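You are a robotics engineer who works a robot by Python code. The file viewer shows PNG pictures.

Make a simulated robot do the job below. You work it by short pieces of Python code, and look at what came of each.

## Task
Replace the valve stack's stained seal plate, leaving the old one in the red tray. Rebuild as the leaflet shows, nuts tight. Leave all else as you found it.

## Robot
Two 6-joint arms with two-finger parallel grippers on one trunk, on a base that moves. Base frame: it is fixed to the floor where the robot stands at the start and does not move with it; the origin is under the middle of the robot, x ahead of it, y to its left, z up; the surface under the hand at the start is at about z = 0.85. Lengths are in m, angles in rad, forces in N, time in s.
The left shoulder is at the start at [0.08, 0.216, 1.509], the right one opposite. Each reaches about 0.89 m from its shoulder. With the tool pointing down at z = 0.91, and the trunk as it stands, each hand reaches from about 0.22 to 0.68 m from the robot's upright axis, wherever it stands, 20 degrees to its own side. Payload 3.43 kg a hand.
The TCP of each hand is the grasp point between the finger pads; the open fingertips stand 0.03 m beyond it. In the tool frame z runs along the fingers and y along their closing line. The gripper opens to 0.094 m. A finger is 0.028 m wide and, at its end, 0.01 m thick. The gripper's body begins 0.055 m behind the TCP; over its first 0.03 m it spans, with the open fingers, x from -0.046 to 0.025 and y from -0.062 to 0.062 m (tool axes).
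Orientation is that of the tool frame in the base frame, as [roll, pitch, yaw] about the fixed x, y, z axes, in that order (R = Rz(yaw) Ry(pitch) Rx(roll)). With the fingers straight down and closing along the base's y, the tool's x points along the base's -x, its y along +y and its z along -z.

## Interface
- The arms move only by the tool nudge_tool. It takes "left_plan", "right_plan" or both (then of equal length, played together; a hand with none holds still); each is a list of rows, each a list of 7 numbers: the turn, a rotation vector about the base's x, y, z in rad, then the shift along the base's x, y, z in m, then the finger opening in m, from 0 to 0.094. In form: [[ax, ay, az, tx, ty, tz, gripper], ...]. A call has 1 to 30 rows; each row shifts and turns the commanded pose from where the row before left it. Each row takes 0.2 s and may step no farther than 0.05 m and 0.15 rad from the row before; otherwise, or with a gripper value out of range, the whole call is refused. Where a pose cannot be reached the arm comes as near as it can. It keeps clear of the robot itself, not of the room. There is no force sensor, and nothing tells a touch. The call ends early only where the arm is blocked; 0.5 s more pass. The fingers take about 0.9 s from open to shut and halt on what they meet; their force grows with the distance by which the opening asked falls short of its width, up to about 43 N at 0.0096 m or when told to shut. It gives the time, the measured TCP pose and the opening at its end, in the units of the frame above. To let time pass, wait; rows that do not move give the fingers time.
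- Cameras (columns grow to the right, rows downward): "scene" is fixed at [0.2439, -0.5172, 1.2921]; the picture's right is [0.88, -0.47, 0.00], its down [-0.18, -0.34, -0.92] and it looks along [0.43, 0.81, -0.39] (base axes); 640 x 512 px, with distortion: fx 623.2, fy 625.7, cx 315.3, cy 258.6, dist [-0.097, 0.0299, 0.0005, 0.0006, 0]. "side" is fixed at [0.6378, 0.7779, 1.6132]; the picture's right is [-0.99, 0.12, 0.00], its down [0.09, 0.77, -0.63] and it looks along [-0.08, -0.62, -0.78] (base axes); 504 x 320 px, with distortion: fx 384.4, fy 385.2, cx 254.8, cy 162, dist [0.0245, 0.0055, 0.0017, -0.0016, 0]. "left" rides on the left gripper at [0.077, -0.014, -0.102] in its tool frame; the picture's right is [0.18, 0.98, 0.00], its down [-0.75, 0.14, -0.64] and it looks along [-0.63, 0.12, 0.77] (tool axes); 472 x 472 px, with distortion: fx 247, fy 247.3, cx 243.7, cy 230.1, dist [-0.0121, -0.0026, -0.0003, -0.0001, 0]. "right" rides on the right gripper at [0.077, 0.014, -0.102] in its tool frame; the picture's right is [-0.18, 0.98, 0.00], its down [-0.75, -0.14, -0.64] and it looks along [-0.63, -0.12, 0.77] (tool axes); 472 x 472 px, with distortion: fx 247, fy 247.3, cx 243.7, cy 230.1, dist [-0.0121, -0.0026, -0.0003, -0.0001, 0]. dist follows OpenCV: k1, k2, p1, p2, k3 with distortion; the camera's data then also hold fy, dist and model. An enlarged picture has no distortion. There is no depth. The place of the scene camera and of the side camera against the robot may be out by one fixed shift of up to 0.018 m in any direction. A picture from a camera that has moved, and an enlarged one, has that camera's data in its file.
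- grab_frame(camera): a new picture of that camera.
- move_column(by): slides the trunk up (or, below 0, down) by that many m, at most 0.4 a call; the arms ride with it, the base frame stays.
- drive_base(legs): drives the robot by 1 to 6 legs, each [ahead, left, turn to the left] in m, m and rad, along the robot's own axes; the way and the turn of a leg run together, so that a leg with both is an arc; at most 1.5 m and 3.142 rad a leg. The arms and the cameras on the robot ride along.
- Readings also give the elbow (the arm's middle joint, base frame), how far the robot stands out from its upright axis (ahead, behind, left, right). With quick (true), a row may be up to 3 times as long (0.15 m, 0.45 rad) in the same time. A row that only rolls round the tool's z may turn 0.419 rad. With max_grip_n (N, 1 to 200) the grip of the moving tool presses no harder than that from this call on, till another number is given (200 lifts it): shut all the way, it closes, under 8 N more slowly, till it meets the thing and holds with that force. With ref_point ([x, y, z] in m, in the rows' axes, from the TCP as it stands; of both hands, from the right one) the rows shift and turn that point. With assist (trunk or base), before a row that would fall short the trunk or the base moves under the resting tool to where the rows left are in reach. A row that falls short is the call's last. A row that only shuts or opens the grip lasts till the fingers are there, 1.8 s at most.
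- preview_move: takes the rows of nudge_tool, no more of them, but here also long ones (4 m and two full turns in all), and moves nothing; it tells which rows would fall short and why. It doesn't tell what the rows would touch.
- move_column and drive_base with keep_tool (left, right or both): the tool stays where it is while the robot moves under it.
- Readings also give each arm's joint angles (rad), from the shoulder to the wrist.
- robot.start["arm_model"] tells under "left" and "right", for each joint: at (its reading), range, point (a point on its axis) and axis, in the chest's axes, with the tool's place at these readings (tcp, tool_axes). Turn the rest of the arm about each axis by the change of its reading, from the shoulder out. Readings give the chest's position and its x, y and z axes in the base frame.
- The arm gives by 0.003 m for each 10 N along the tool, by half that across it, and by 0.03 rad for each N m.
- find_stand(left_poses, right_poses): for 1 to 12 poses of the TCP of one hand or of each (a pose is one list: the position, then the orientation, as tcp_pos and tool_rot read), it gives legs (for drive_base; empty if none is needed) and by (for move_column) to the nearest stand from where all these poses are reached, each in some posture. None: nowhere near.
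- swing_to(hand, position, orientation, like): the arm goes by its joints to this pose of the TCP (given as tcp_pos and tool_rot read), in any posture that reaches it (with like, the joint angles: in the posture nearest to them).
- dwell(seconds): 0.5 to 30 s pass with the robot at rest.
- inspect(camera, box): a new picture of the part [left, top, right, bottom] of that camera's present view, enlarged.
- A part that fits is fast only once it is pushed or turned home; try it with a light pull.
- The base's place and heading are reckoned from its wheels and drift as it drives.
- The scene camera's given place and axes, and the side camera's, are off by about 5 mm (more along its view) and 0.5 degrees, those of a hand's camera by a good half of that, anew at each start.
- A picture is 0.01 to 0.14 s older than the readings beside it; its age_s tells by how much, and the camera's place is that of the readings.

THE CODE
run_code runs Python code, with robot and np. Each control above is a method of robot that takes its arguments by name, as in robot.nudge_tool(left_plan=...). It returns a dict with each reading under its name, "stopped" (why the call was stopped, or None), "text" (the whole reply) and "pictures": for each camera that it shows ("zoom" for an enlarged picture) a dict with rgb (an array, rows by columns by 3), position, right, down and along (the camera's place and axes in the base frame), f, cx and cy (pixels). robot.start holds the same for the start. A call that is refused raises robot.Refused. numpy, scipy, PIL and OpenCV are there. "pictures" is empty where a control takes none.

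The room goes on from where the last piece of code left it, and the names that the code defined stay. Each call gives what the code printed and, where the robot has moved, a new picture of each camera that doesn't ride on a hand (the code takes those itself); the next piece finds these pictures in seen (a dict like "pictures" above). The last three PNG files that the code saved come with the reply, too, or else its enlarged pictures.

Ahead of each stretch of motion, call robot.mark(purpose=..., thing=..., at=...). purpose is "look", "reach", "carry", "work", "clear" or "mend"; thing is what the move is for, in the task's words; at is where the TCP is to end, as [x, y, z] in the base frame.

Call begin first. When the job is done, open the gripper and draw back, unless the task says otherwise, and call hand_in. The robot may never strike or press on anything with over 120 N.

Request:
begin()

```text
The code runs in /workdir/runs/start0.
clock: 0.0
left_tcp_pos: [0.3834, 0.5187, 0.9997]
left_tool_rot: [3.141, 0.001, -3.141]
left_grip_width: 0.0939
left_joint angles: [0.785, 0.211, 0.0, 1.609, 0.0, -1.822, -0.785]
left_elbow: [0.1625, 0.2964, 1.1616]
right_tcp_pos: [0.526, 0.0411, 1.1057]
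right_tool_rot: [-3.14, -0.001, -3.14]
right_grip_width: 0.0939
right_joint angles: [-0.518, 0.515, 0.0, 1.492, 0.0, -2.005, 0.518]
right_elbow: [0.2648, -0.1118, 1.2111]
trunk travel left (down, up): [-0.84, 0.0]
robot x, y, heading: [0.0014, 0.0006, 0.001]
stands out: [0.58, 0.332, 0.581, 0.311]
chest position: [0.0009, -0.0, 1.5084]
chest axes: [[1.0, 0.0, -0.0002], [0.0, 1.0, -0.0001], [0.0002, 0.0001, 1.0]]
at 0 s; pictures: scene, side
```

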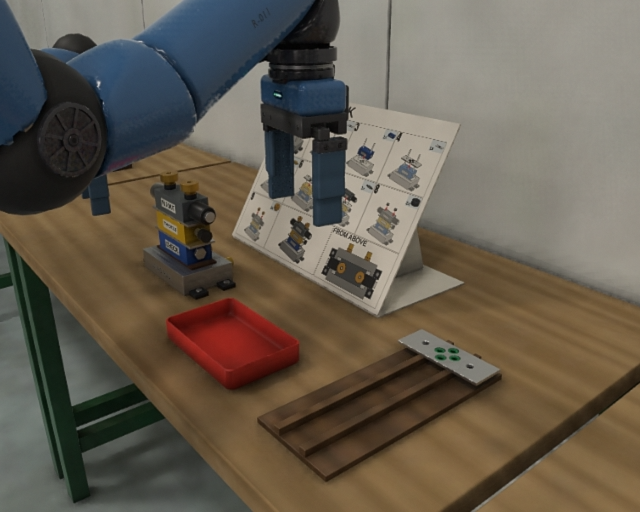

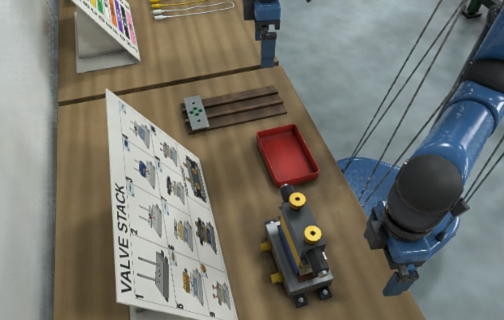

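```python
from PIL import Image
import cv2
print(robot.start.keys())
print(robot.start['arm_model'])
def save(p,name,s=1):
    im=Image.fromarray(p['rgb'])
    if s!=1: im=im.resize((int(im.width*s),int(im.height*s)),Image.LANCZOS)
    im.save(name)
L=robot.grab_frame(camera='left');R=robot.grab_frame(camera='right')
print(L['text'])
save(L['pictures']['left'],'l.png',2);save(R['pictures']['right'],'r.png',2)
z=robot.inspect(camera='scene',box=[130,160,270,310])
print({k:v for k,v in z['pictures']['zoom'].items() if k!='rgb'}, z['pictures']['zoom']['rgb'].shape)
save(z['pictures']['zoom'],'z.png')
```

```text
dict_keys(['stopped', 'text', 'clock', 'left_tcp_pos', 'left_tool_rot', 'left_grip_width', 'left_joint angles', 'left_elbow', 'right_tcp_pos', 'right_tool_rot', 'right_grip_width', 'right_joint angles', 'right_elbow', 'trunk travel left (down, up)', 'robot x, y, heading', 'stands out', 'chest position', 'chest axes', 'pictures', 'arm_model'])
{'left': {'at': [0.7854, 0.21206, 0.0, 1.60937, 0.0, -1.82143, -0.7854], 'range': [[-1.8675, 1.8675], [-1.15192, 2.16421], [0.0, 0.0], [0.03491, 2.56563], [-2.86234, 2.86234], [-2.00713, 2.00713], [-3.00197, 3.00197]], 'point': [[0.0797, 0.2154, 0.1021], [0.0797, 0.2154, 0.0003], [0.0959, 0.2316, -0.106], [0.1593, 0.295, -0.3463], [0.2354, 0.3711, -0.3569], [0.3833, 0.519, -0.3033], [0.3833, 0.5191, -0.3733]], 'axis': [[-0.0002, -0.0001, 1.0], [0.7071, -0.7071, 0.0001], [0.0, 0.0, 0.0], [0.7071, -0.7071, 0.0001], [-0.6849, -0.685, -0.2482], [0.7072, -0.7071, 0.0], [-0.0001, -0.0001, 1.0]], 'slides': [False, False, False, False, False, False, False], 'tcp': [0.3833, 0.5191, -0.5083], 'tool_axes': [[-1.0, 0.0, -0.0001], [0.0, 1.0, 0.0001], [0.0001, 0.0001, -1.0]]}, 'right': {'at': [-0.51924, 0.5147, 0.0, 1.49191, -0.00017, -2.00626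, 0.51906], 'range': [[-1.8675, 1.8675], [-1.15192, 2.16421], [0.0, 0.0], [0.03491, 2.56563], [-2.86234, 2.86234], [-2.00713, 2.00713], [-3.00197, 3.00197]], 'point': [[0.0797, -0.2158, 0.1021], [0.0797, -0.2158, 0.0002], [0.1262, -0.1892, -0.0944], [0.2626, -0.1112, -0.297], [0.3562, -0.0578, -0.2876], [0.5261, 0.0393, -0.1964], [0.5262, 0.0394, -0.2664]], 'axis': [[0.0002, 0.0001, -1.0], [0.4962, -0.8682, 0.0], [0.0, 0.0, 0.0], [0.4962, -0.8682, 0.0], [0.787, 0.4498, 0.4224], [0.4961, -0.8683, 0.0002], [0.0007, 0.0002, -1.0]], 'slides': [False, False, False, False, False, False, False], 'tcp': [0.5263, 0.0394, -0.4014], 'tool_axes': [[-1.0, -0.0001, -0.0007], [-0.0001, 1.0, 0.0002], [0.0007, 0.0002, -1.0]]}}
taken
{'position': array([ 0.2439, -0.5172,  1.2921]), 'right': array([ 0.8834, -0.4686,  0.    ]), 'down': array([-0.1828, -0.3445, -0.9208]), 'along': array([ 0.4315,  0.8134, -0.39  ]), 'f': 2113.4, 'cx': 714.6, 'cy': 336.8, 'age_s': 0.032} (512, 640, 3)
at 0 s; pictures: l.png, r.png, z.png
```

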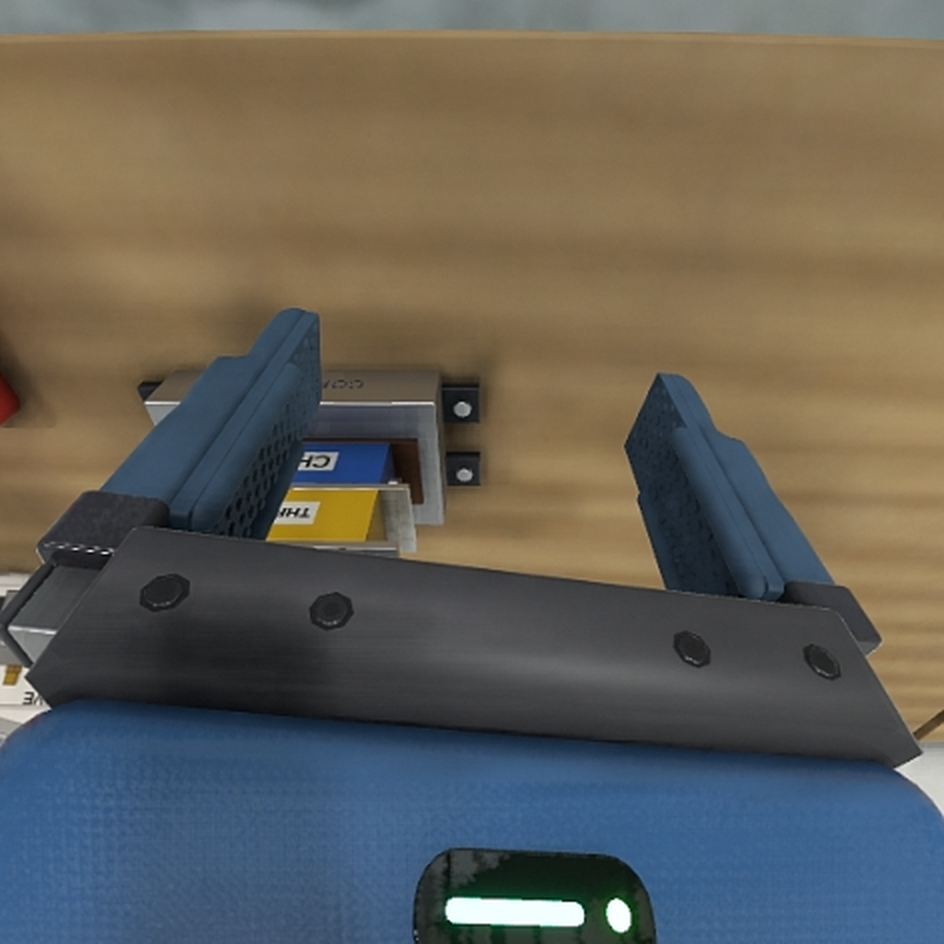

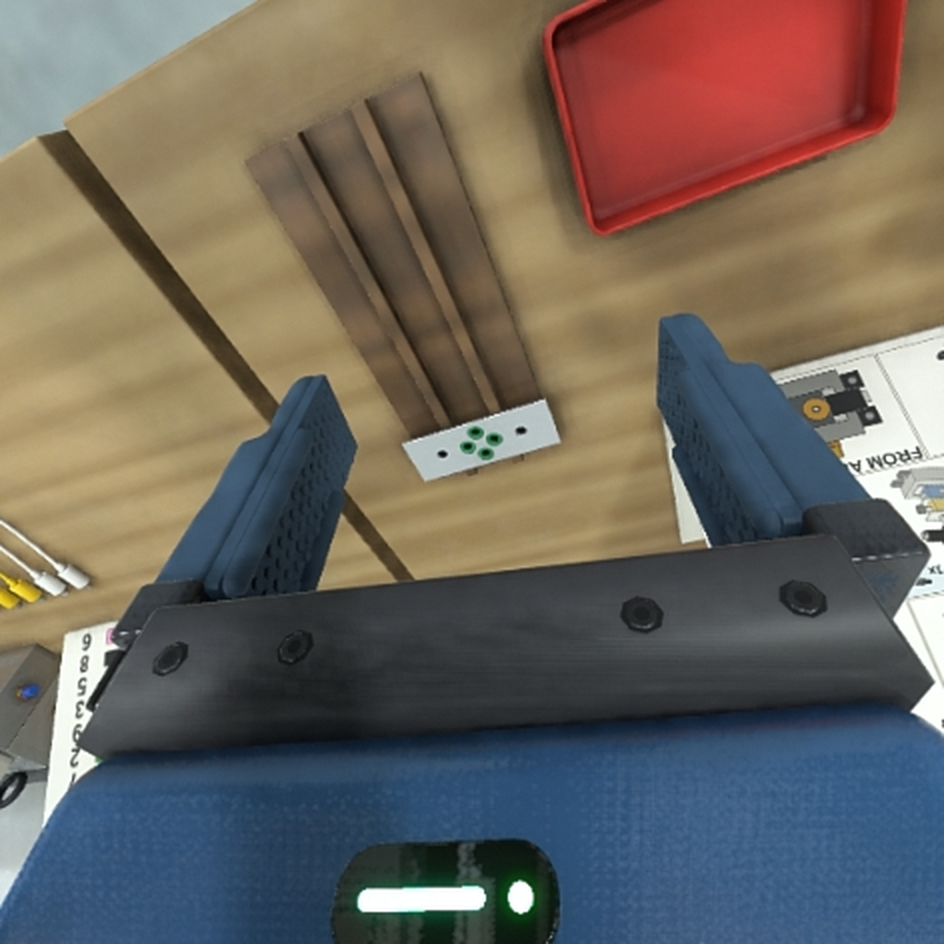

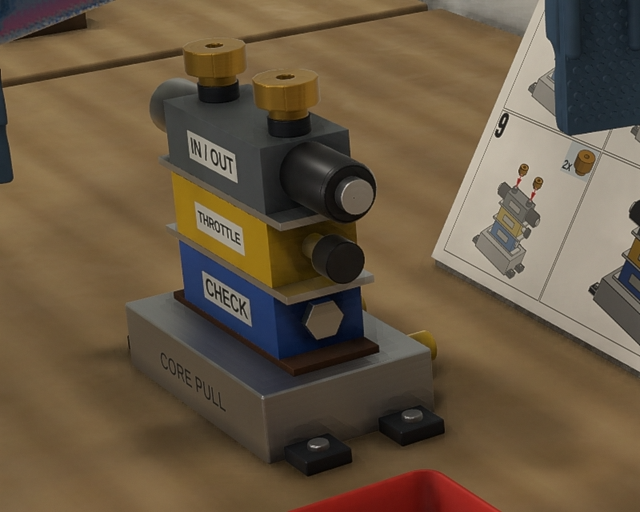

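```python
def zoom(cam,box,name,s=1):
    z=robot.inspect(camera=cam,box=box)['pictures']['zoom']
    save(z,name,s); return z
zoom('scene',[230,95,470,320],'a.png',2)
zoom('side',[95,85,245,320],'b.png',2)
zoom('scene',[300,215,400,310],'c.png',2)
```

```text
at 0 s; pictures: a.png, b.png, c.png
```

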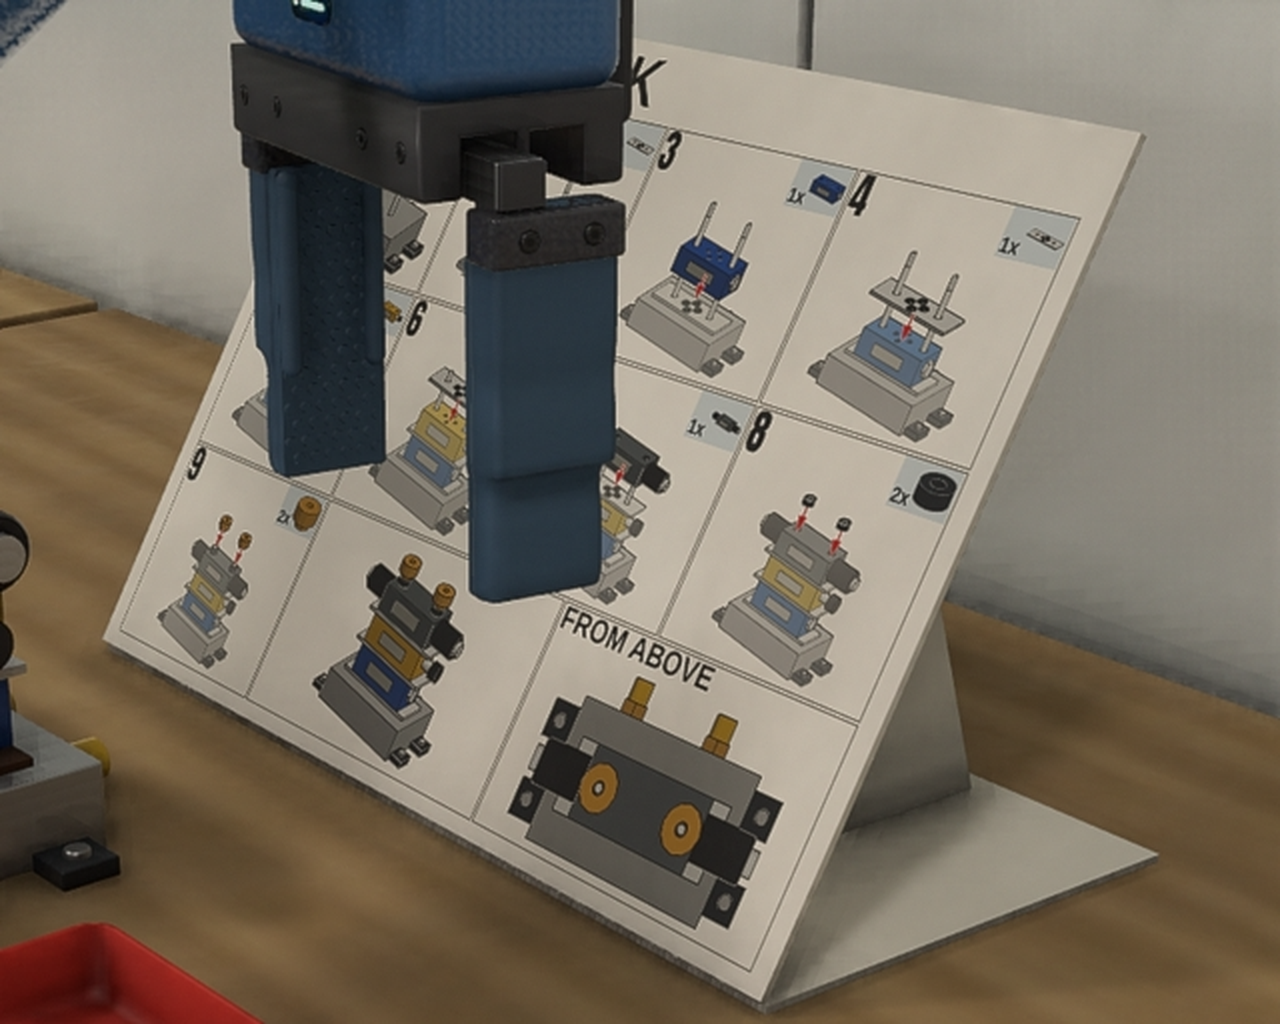

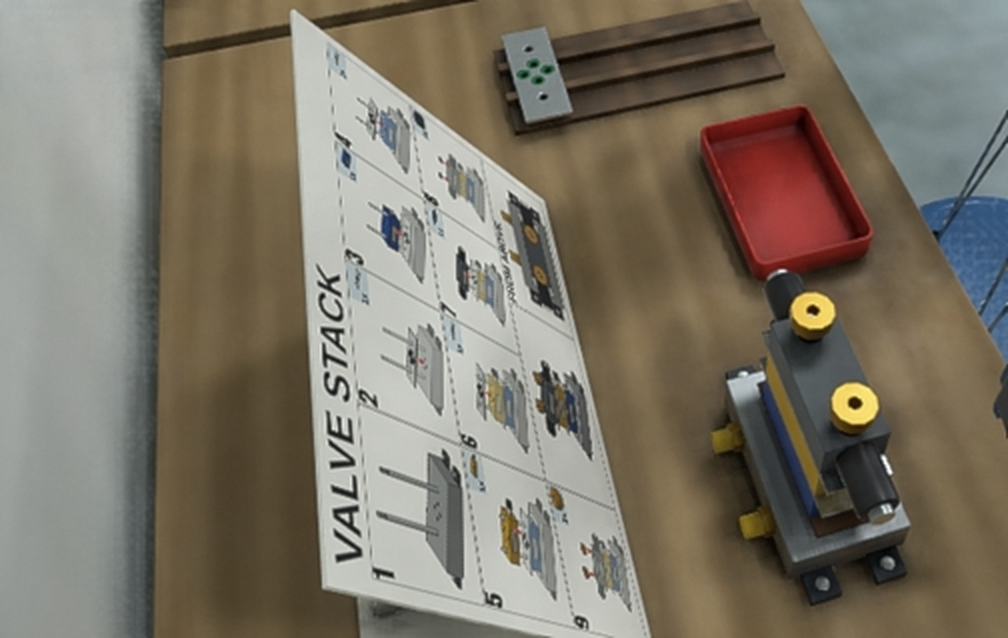

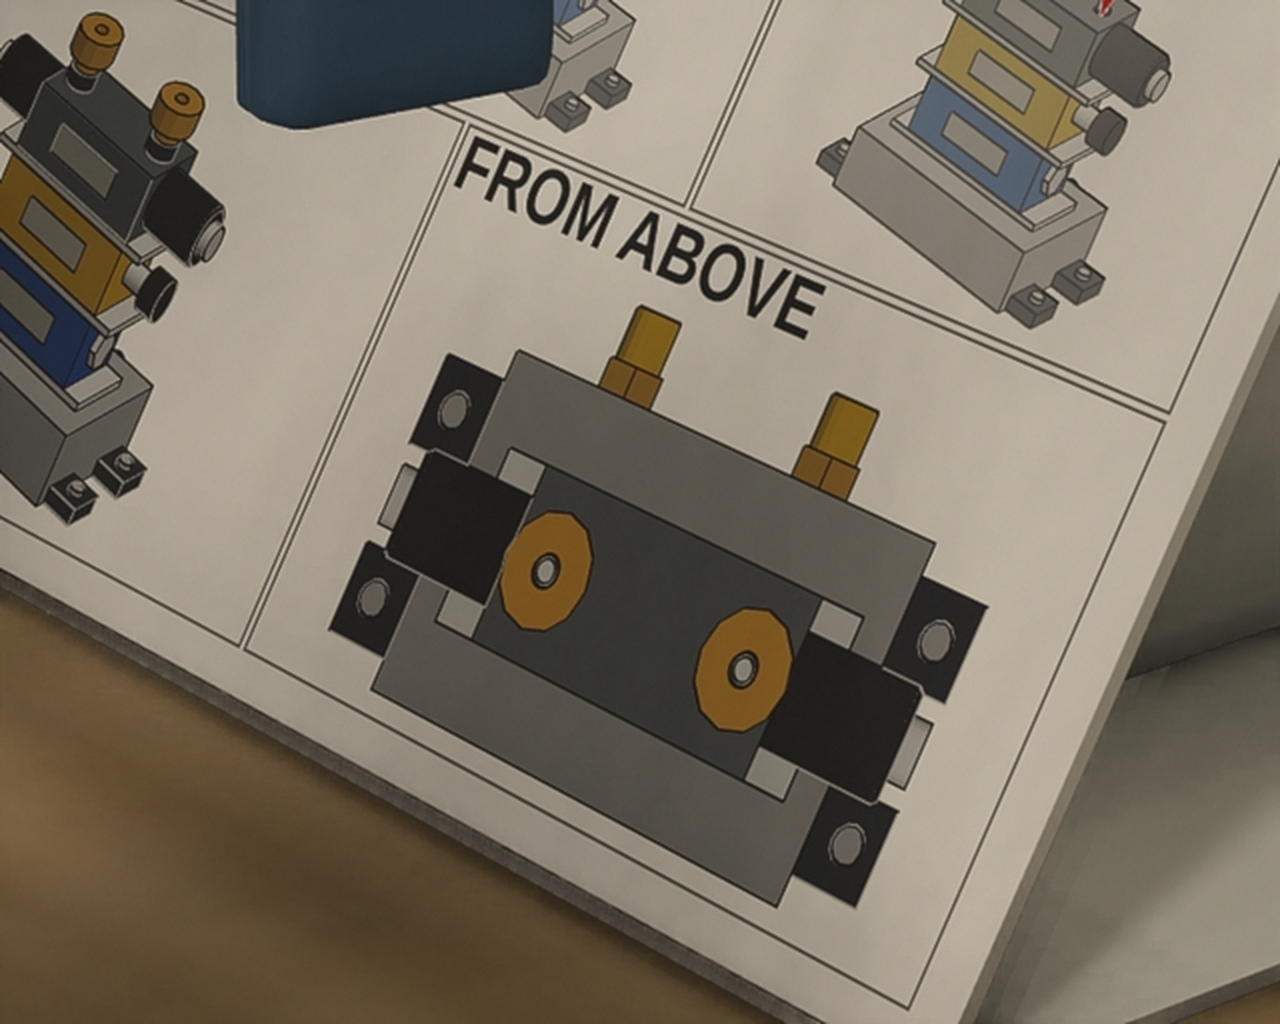

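```python
Z={}
Z['sc_top']=zoom('scene',[135,165,235,245],'a.png',2)
Z['sc_bot']=zoom('scene',[135,225,241,305],'b.png',2)
Z['sd']=zoom('side',[240,175,360,315],'c.png',2)
for k,v in Z.items(): print(k,{a:b for a,b in v.items() if a!='rgb'},v['rgb'].shape)
```

```text
sc_top {'position': array([ 0.2439, -0.5172,  1.2921]), 'right': array([ 0.8834, -0.4686,  0.    ]), 'down': array([-0.1828, -0.3445, -0.9208]), 'along': array([ 0.4315,  0.8134, -0.39  ]), 'f': 3917.3, 'cx': 1145.7, 'cy': 594.9, 'age_s': 0.032} (512, 640, 3)
sc_bot {'position': array([ 0.2439, -0.5172,  1.2921]), 'right': array([ 0.8834, -0.4686,  0.    ]), 'down': array([-0.1828, -0.3445, -0.9208]), 'along': array([ 0.4315,  0.8134, -0.39  ]), 'f': 3709.7, 'cx': 1082.9, 'cy': 217.7, 'age_s': 0.032} (512, 640, 3)
sd {'position': array([0.6378, 0.7779, 1.6132]), 'right': array([-0.9928,  0.1195,  0.    ]), 'down': array([ 0.093 ,  0.772 , -0.6287]), 'along': array([-0.0752, -0.6242, -0.7776]), 'f': 883.3, 'cx': 148.1, 'cy': -29.8, 'age_s': 0.037} (319, 504, 3)
at 0 s; pictures: a.png, b.png, c.png
```

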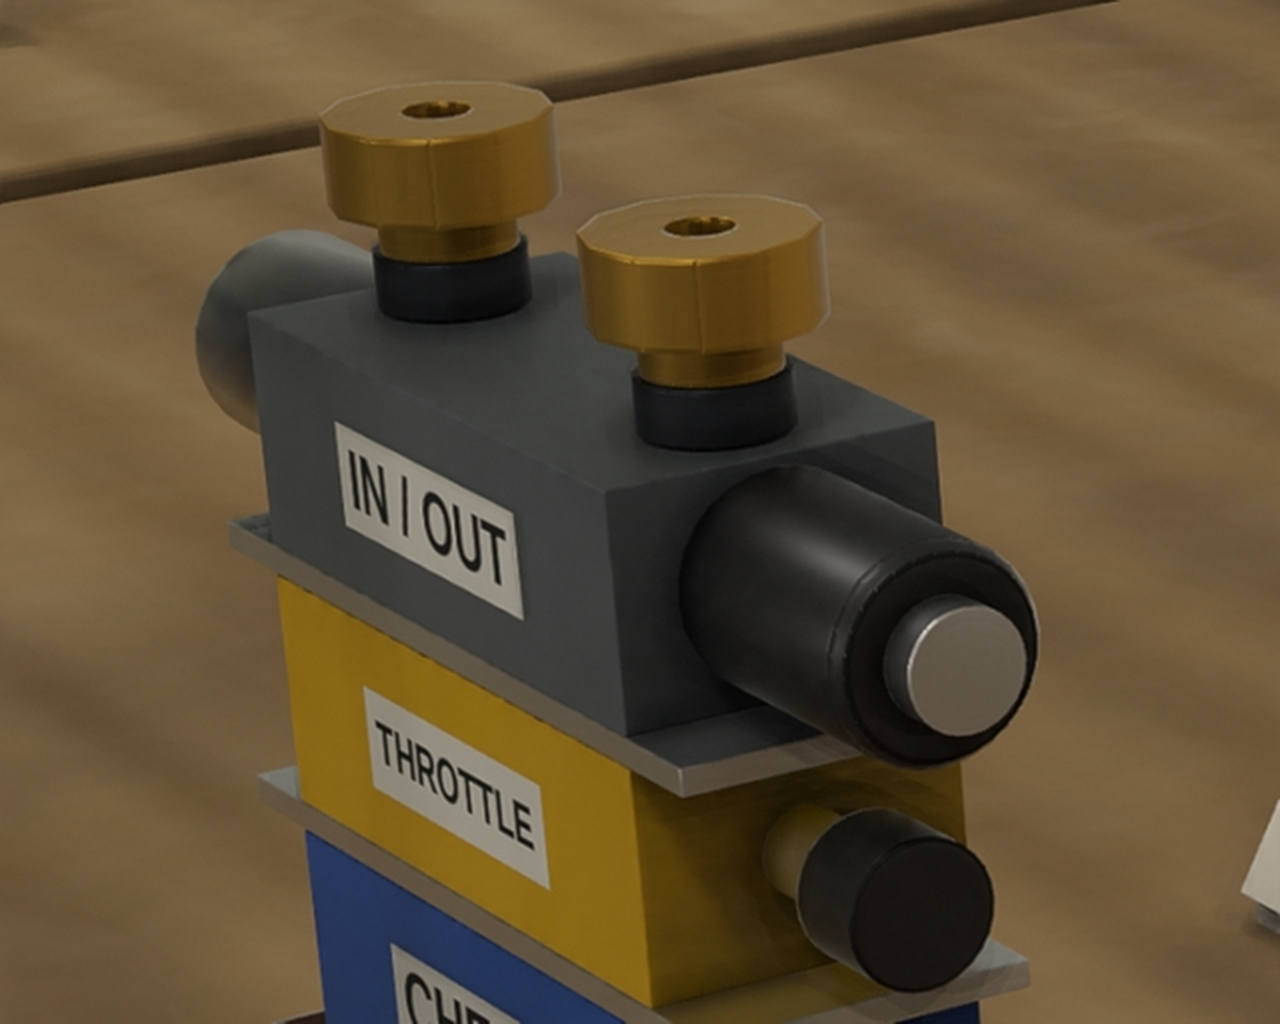

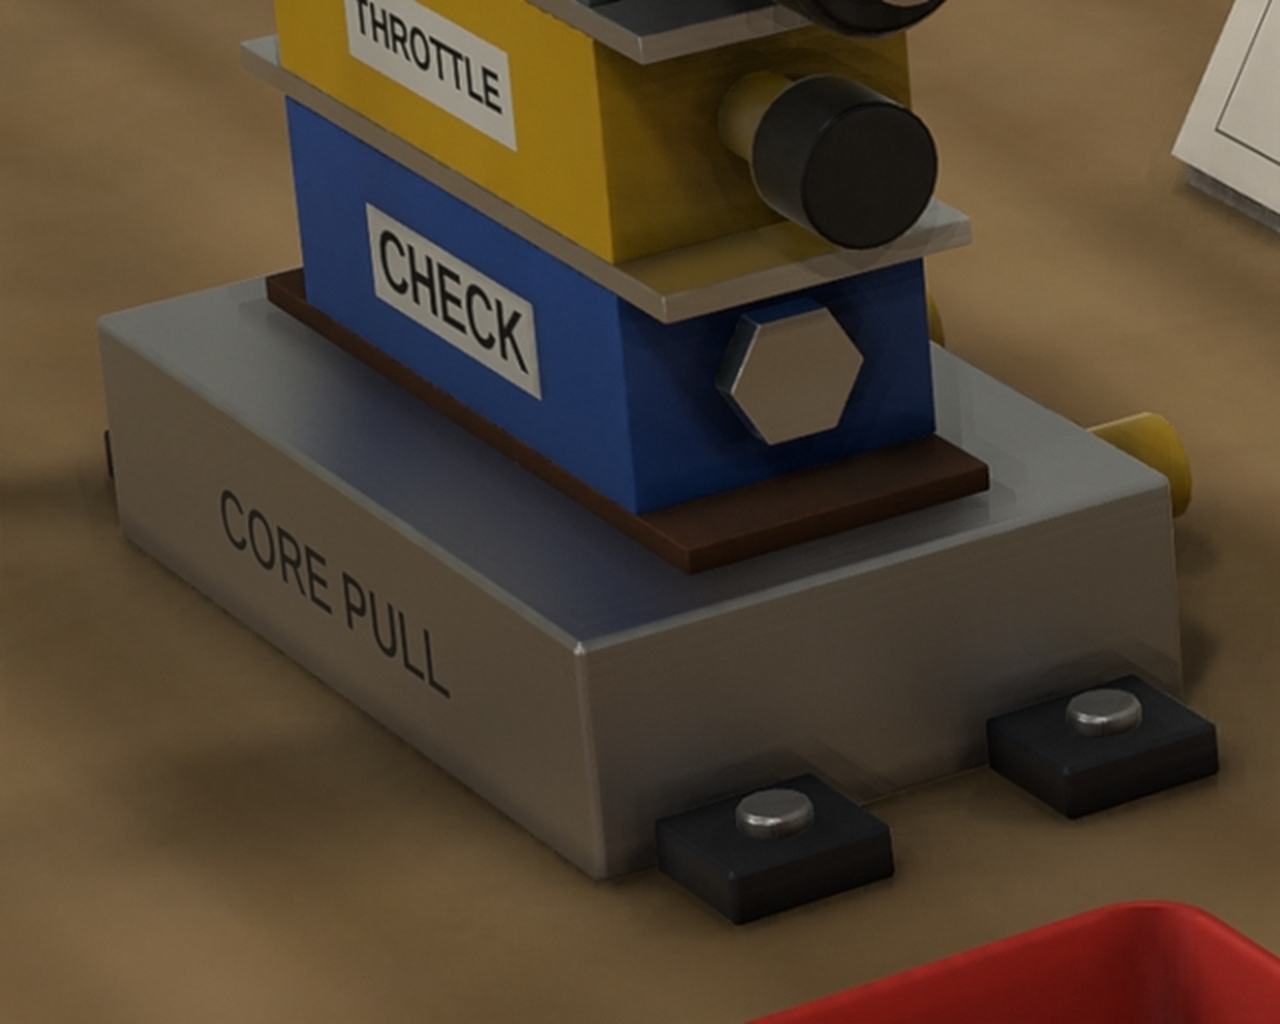

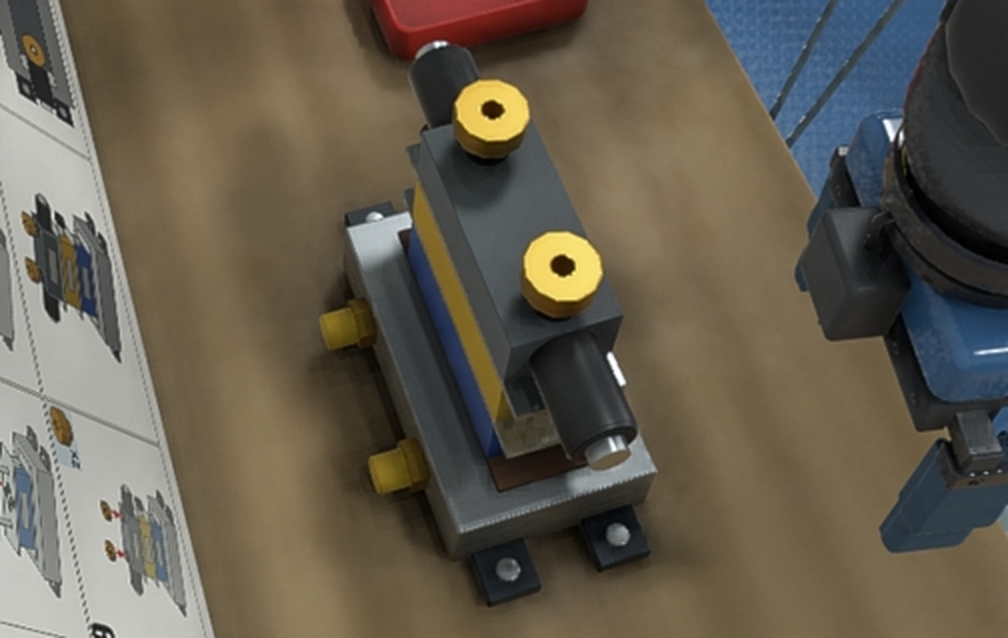

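```python
from scipy.spatial.transform import Rotation as Rot
from scipy.optimize import least_squares
np.set_printoptions(precision=4,suppress=True,linewidth=150)
print({k:v for k,v in L['pictures']['left'].items() if k!='rgb'})
print({k:v for k,v in robot.start['pictures']['scene'].items() if k!='rgb'})
def ray(p,u,v,s=1):
    u=(u+.5)/s-.5;v=(v+.5)/s-.5
    if 'dist' in p and p['dist'] is not None:
        K=np.array([[p['f'],0,p['cx']],[0,p.get('fy',p['f']),p['cy']],[0,0,1]])
        x,y=cv2.undistortPoints(np.array([[[u,v]]],float),K,np.array(p['dist'],float))[0,0]
    else:
        x=(u-p['cx'])/p['f'];y=(v-p['cy'])/p.get('fy',p['f'])
    d=np.array(p['along'])+x*np.array(p['right'])+y*np.array(p['down'])
    return np.array(p['position'],float),d/np.linalg.norm(d)
def proj(p,X,s=1):
    X=np.atleast_2d(X)-np.array(p['position'])
    c=np.stack([X@np.array(p['right']),X@np.array(p['down']),X@np.array(p['along'])],1)
    if 'dist' in p and p['dist'] is not None:
        K=np.array([[p['f'],0,p['cx']],[0,p.get('fy',p['f']),p['cy']],[0,0,1]])
        uv=cv2.projectPoints(c,np.zeros(3),np.zeros(3),K,np.array(p['dist'],float))[0][:,0]
    else:
        uv=np.stack([p['cx']+p['f']*c[:,0]/c[:,2],p['cy']+p.get('fy',p['f'])*c[:,1]/c[:,2]],1)
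    return (uv+.5)*s-.5
def tri(*rs):
    A=np.zeros((3,3));b=np.zeros(3)
    for o,d in rs:
        M=np.eye(3)-np.outer(d,d);A+=M;b+=M@o
    X=np.linalg.solve(A,b)
    return X,[round(float(np.linalg.norm((np.eye(3)-np.outer(d,d))@(X-o))),4) for o,d in rs]
def onz(r,z):
    o,d=r;return o+d*(z-o[2])/d[2]
print('nut far(L)',tri(ray(Z['sc_top'],436,109,2),ray(Z['sd'],562,265,2)))
print('nut near(R)',tri(ray(Z['sc_top'],700,226,2),ray(Z['sd'],492,109,2)))
print('base top front-left',tri(ray(Z['sc_bot'],100,321,2),ray(Z['sd'],656,469,2),ray(L['pictures']['left'],438,404,2)))
print('base top back-right',tri(ray(Z['sc_bot'],1168,484,2),ray(Z['sd'],347,229,2)))
print('bolt back-right',tri(ray(Z['sc_bot'],1104,707,2),ray(Z['sd'],374,215,2)))
print('bolt fl',tri(ray(L['pictures']['left'],462,409,2),ray(Z['sd'],618,533,2)))
print('bolt bl',tri(ray(L['pictures']['left'],464,475,2),ray(Z['sd'],508,568,2)))
print('valve top front-left',tri(ray(Z['sc_top'],249,313,2),ray(Z['sd'],622,316,2)))
print('valve top back-left',tri(ray(Z['sc_top'],565,252,2),ray(Z['sd'],511,349,2)))
print('valve top back-right',tri(ray(Z['sc_top'],934,421,2),ray(Z['sd'],421,134,2)))
```

```text
{'position': array([0.3059, 0.5048, 1.1026]), 'right': array([-0.1854,  0.9827, -0.0007]), 'down': array([0.7529, 0.1425, 0.6426]), 'along': array([ 0.6315,  0.1186, -0.7663]), 'f': 247.0, 'cx': 243.7, 'cy': 230.1, 'fy': 247.3, 'dist': array([-0.0121, -0.0026, -0.0003, -0.0001,  0.    ]), 'model': 'radial', 'age_s': 0.031}
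{'position': array([ 0.2439, -0.5172,  1.2921]), 'right': array([ 0.8834, -0.4686,  0.    ]), 'down': array([-0.1828, -0.3445, -0.9208]), 'along': array([ 0.4315,  0.8134, -0.39  ]), 'f': 623.2, 'cx': 315.3, 'cy': 258.6, 'fy': 625.7, 'dist': array([-0.097 ,  0.0299,  0.0005,  0.0006,  0.    ]), 'model': 'radial', 'age_s': 0.032}
nut far(L) (array([0.4985, 0.472 , 1.0241]), [0.0027, 0.0027])
nut near(R) (array([0.5116, 0.4009, 1.0248]), [0.0026, 0.0026])
base top front-left (array([0.4488, 0.5034, 0.8887]), [0.0025, 0.0031, 0.0022])
base top back-right (array([0.563 , 0.3717, 0.8893]), [0.0023, 0.0023])
bolt back-right (array([0.5462, 0.3532, 0.867 ]), [0.0029, 0.0029])
bolt fl (array([0.4672, 0.5187, 0.8645]), [0.0012, 0.0012])
bolt bl (array([0.5171, 0.5278, 0.8648]), [0.0011, 0.0011])
valve top front-left (array([0.474 , 0.4821, 0.9972]), [0.0027, 0.0027])
valve top back-left (array([0.5189, 0.4907, 0.9974]), [0.0028, 0.0028])
valve top back-right (array([0.5372, 0.3927, 0.9983]), [0.0027, 0.0027])
at 0 s; pictures: none, as the robot has not moved
```

```python
Z['sc_pl']=zoom('scene',[395,315,505,400],'a.png',2)
Z['r_pl']=zoom('right',[190,180,290,260],'b.png',2)
Z['sc_gr']=zoom('scene',[240,40,370,235],'c.png',2)
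```

```text
at 0 s; pictures: a.png, b.png, c.png
```

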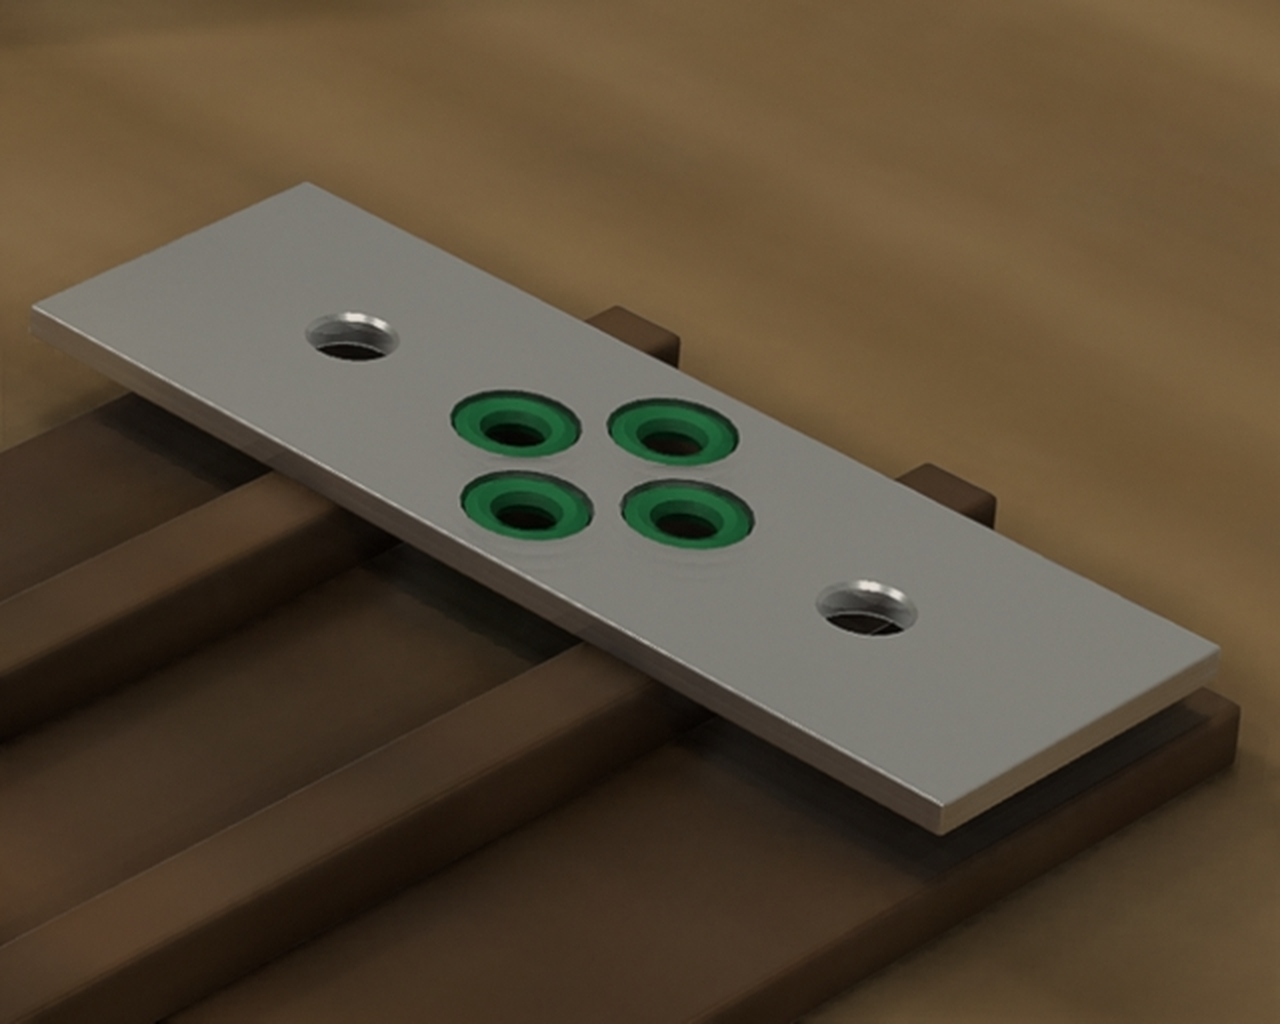

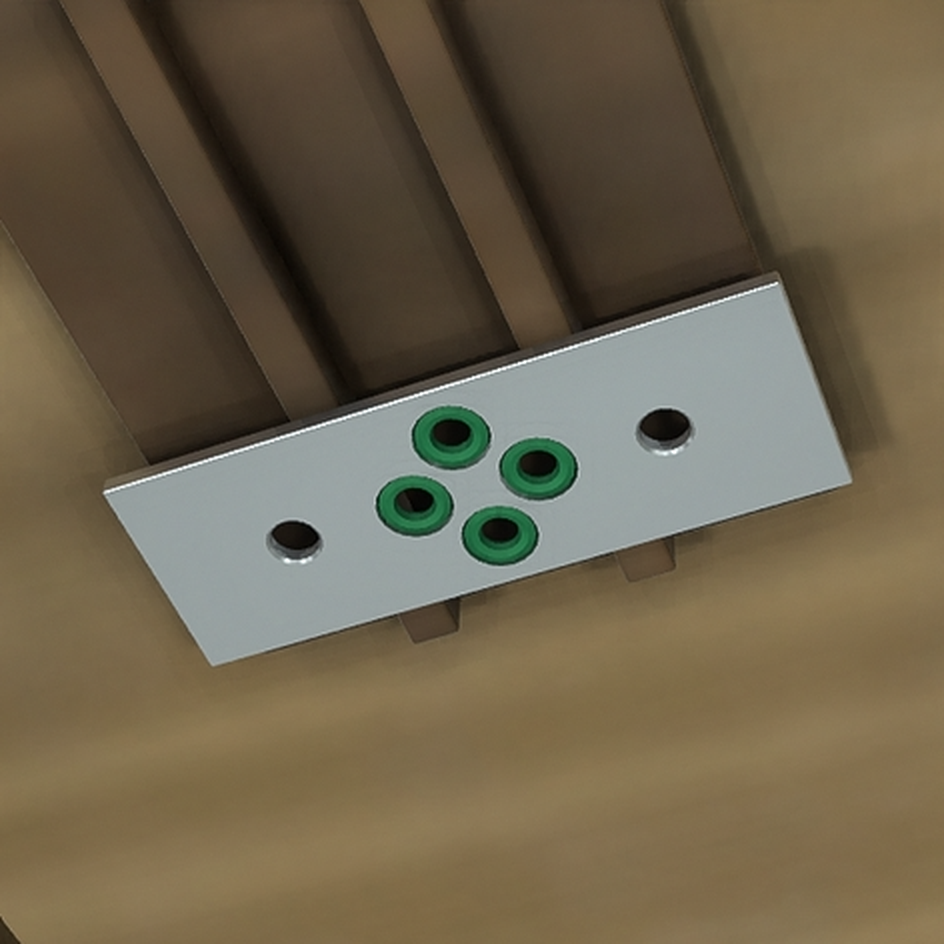

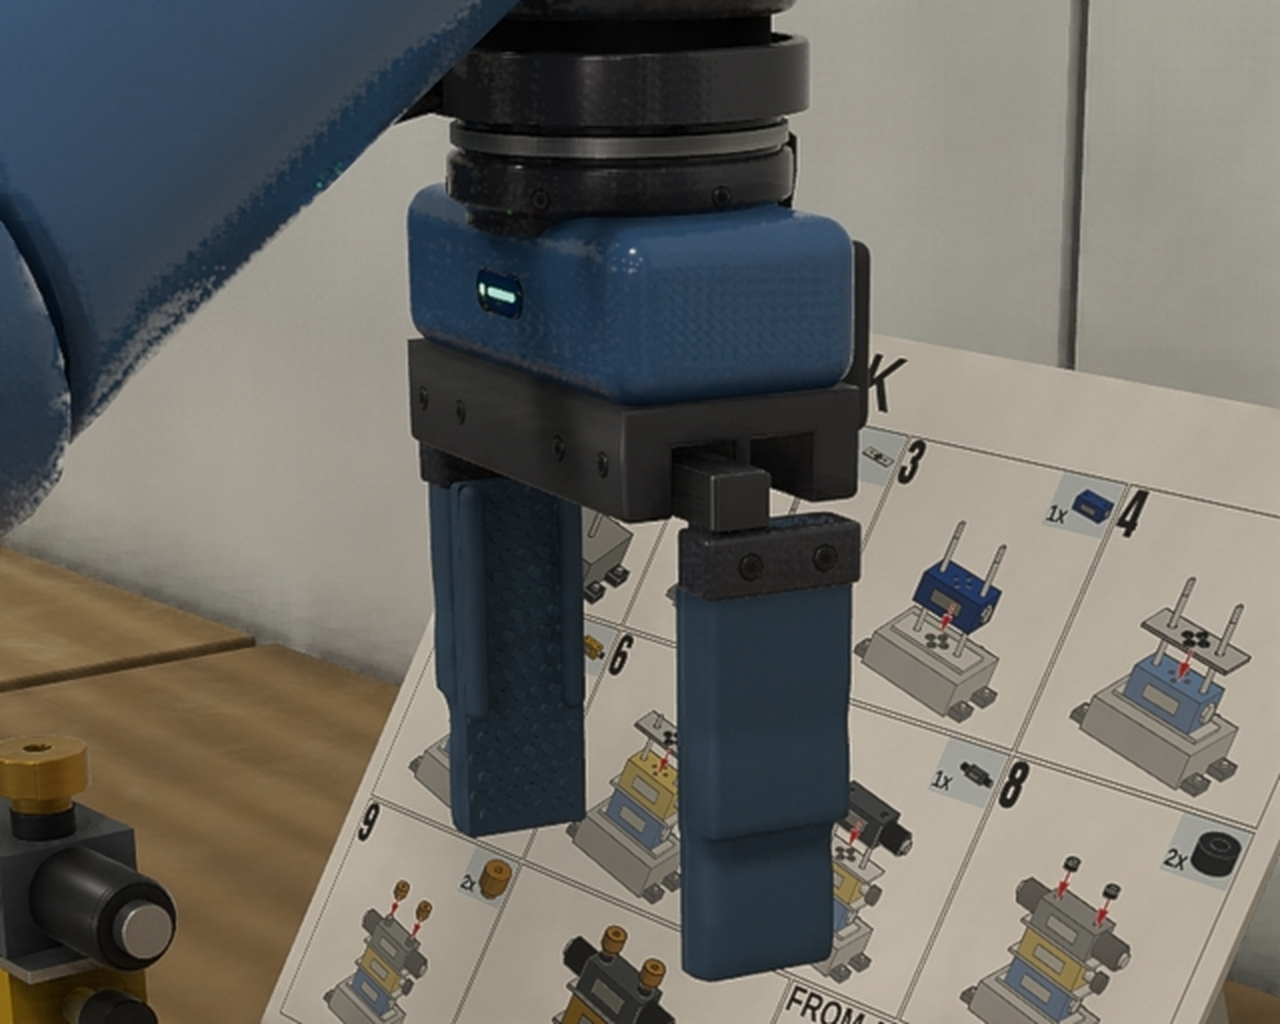

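```python
Z['sd_gl']=zoom('side',[345,160,485,310],'a.png',2)
Z['sd_rack']=zoom('side',[170,60,300,140],'b.png',2)
Z['l_st']=zoom('left',[130,150,270,290],'c.png',2)
```

```text
at 0 s; pictures: a.png, b.png, c.png
```

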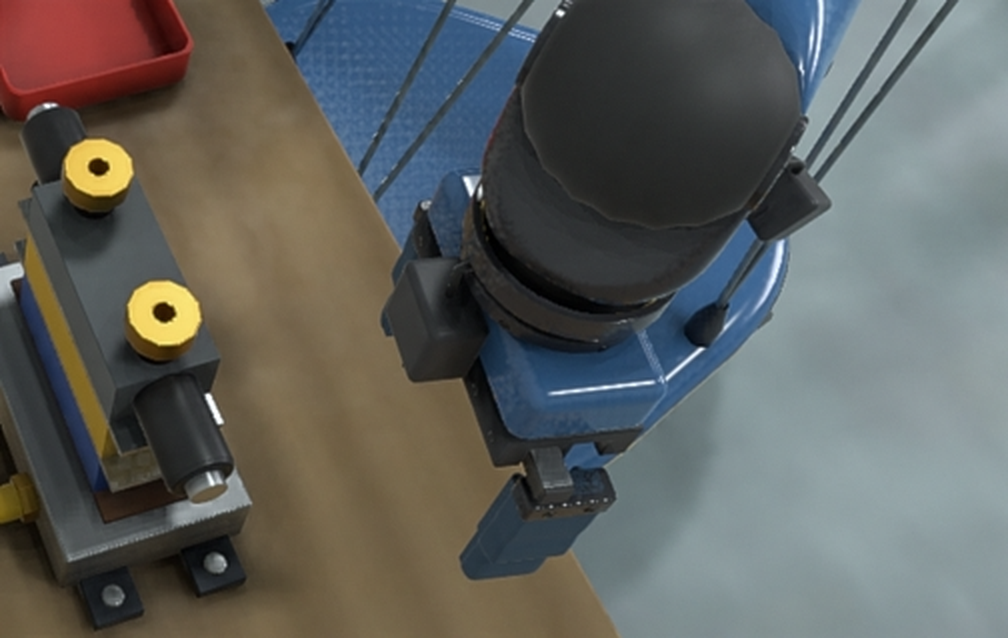

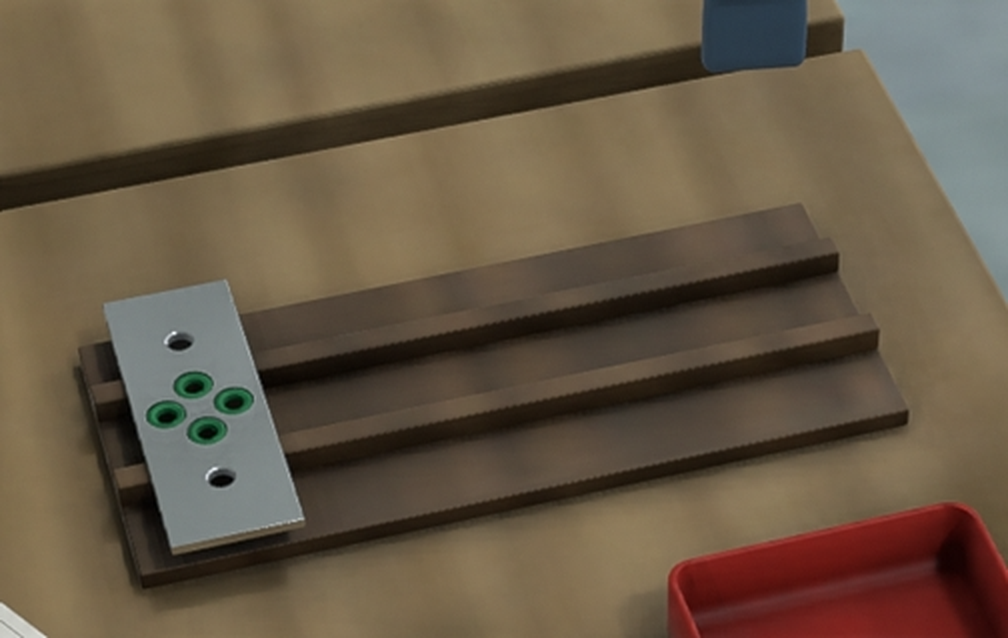

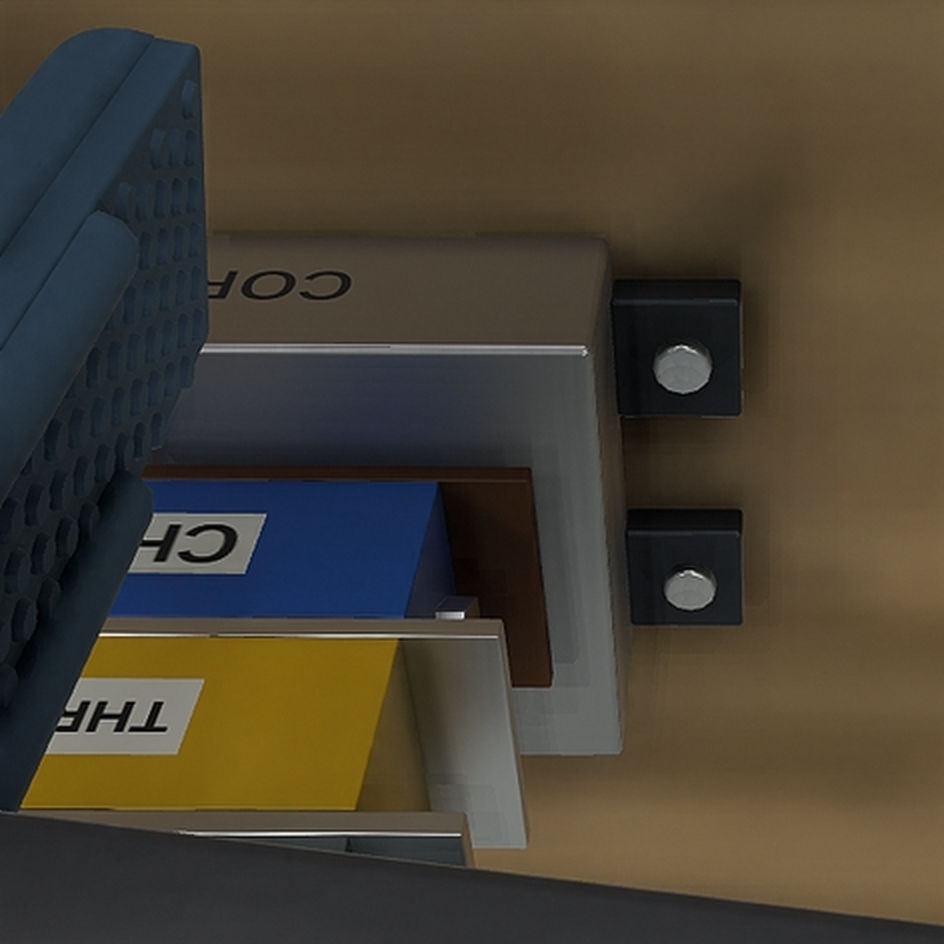

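```python
S0=robot.start['pictures']['scene'];D0=robot.start['pictures']['side'];R0=R['pictures']['right'];L0=L['pictures']['left']
pl={'holeL':((352,336),(666,431),(220,477)),'holeR':((866,607),(296,542),(179,341)),
 'FL':((32,307),(779,282),(304,522)),'BL':((307,182),(852,482),(172,549)),'BR':((1219,648),(213,665),(104,303)),'FR':((942,806),(104,492),(227,280))}
for k,(a,b,c) in pl.items():
    print(k,tri(ray(Z['sc_pl'],*a,2),ray(Z['r_pl'],*b,2),ray(Z['sd_rack'],*c,2)),tri(ray(Z['sc_pl'],*a,2),ray(Z['r_pl'],*b,2))[0])
print('rack FL',tri(ray(S0,258,418),ray(R0,421,75,2),ray(Z['sd_rack'],908,410,2)))
print('rack FR',tri(ray(S0,325,474),ray(R0,247,161,2),ray(Z['sd_rack'],801,204,2)))
print('rack BR',tri(ray(Z['sc_pl'],1240,706,2),ray(Z['sd_rack'],80,346,2)))
for nm,uv in {'trayFL':(166,320),'trayBL':(231,297),'trayBR':(301,342),'trayFR':(229,372)}.items(): print(nm,onz(ray(S0,*uv),0.88))
for nm,uv in {'trayFL':(320,175),'trayBL':(276,189),'trayBR':(256,133),'trayFR':(297,124)}.items(): print(nm,onz(ray(D0,*uv),0.88))
print('leaf bl',onz(ray(S0,233,237),.856),'br',onz(ray(S0,379,316),.856))
print('leaf tr',tri(ray(S0,461,123),ray(D0,106,90)))
print('edge',onz(ray(S0,254,511),.855),onz(ray(S0,20,252),.855),onz(ray(D0,280,65),.855),onz(ray(D0,420,318),.855),onz(ray(L0,900,40,2),.855))
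print('left end',onz(ray(S0,110,184),.855),onz(ray(S0,232,162),.855))
print('right end',onz(ray(D0,60,105),.855),onz(ray(D0,280,65),.855))
```

```text
holeL (array([0.6979, 0.0335, 0.8797]), [0.0014, 0.0037, 0.004]) [0.6994 0.0361 0.8756]
holeR (array([ 0.711 , -0.0373,  0.8795]), [0.0011, 0.0041, 0.004]) [ 0.7127 -0.0351  0.8755]
FL (array([0.6704, 0.0569, 0.8789]), [0.0015, 0.0031, 0.0033]) [0.6718 0.0595 0.8751]
BL (array([0.7152, 0.065 , 0.8793]), [0.0014, 0.0032, 0.0035]) [0.717  0.0677 0.8754]
BR (array([ 0.738 , -0.0608,  0.8795]), [0.0011, 0.0044, 0.0041]) [ 0.7402 -0.0586  0.8753]
FR (array([ 0.6934, -0.0688,  0.8791]), [0.0012, 0.0041, 0.0038]) [ 0.6951 -0.0668  0.8751]
rack FL (array([0.4532, 0.0123, 0.8635]), [0.0025, 0.0037, 0.0036])
rack FR (array([ 0.4744, -0.1027,  0.8649]), [0.0015, 0.0039, 0.004])
rack BR (array([ 0.7489, -0.0574,  0.8668]), [0.0015, 0.0015])
trayFL [0.4156 0.2475 0.88  ]
trayBL [0.5212 0.2724 0.88  ]
trayBR [0.5546 0.108  0.88  ]
trayFR [0.4473 0.0857 0.88  ]
trayFL [0.4171 0.2474 0.88  ]
trayBL [0.5277 0.275  0.88  ]
trayBR [0.5521 0.0932 0.88  ]
trayFR [0.4396 0.0737 0.88  ]
leaf bl [0.6347 0.5633 0.856 ] br [0.7081 0.1571 0.856 ]
leaf tr (array([0.8512, 0.1768, 1.1246]), [0.0009, 0.0009])
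edge [ 0.3966 -0.1076  0.855 ] [0.2502 0.684  0.855 ] [ 0.4373 -0.2147  0.855 ] [0.2981 0.5836 0.855 ] [0.2719 0.6605 0.855 ]
left end [0.493  1.0684 0.855 ] [0.8473 1.1268 0.855 ]
right end [ 1.0912 -0.1052  0.855 ] [ 0.4373 -0.2147  0.855 ]
at 0 s; pictures: none, as the robot has not moved
```

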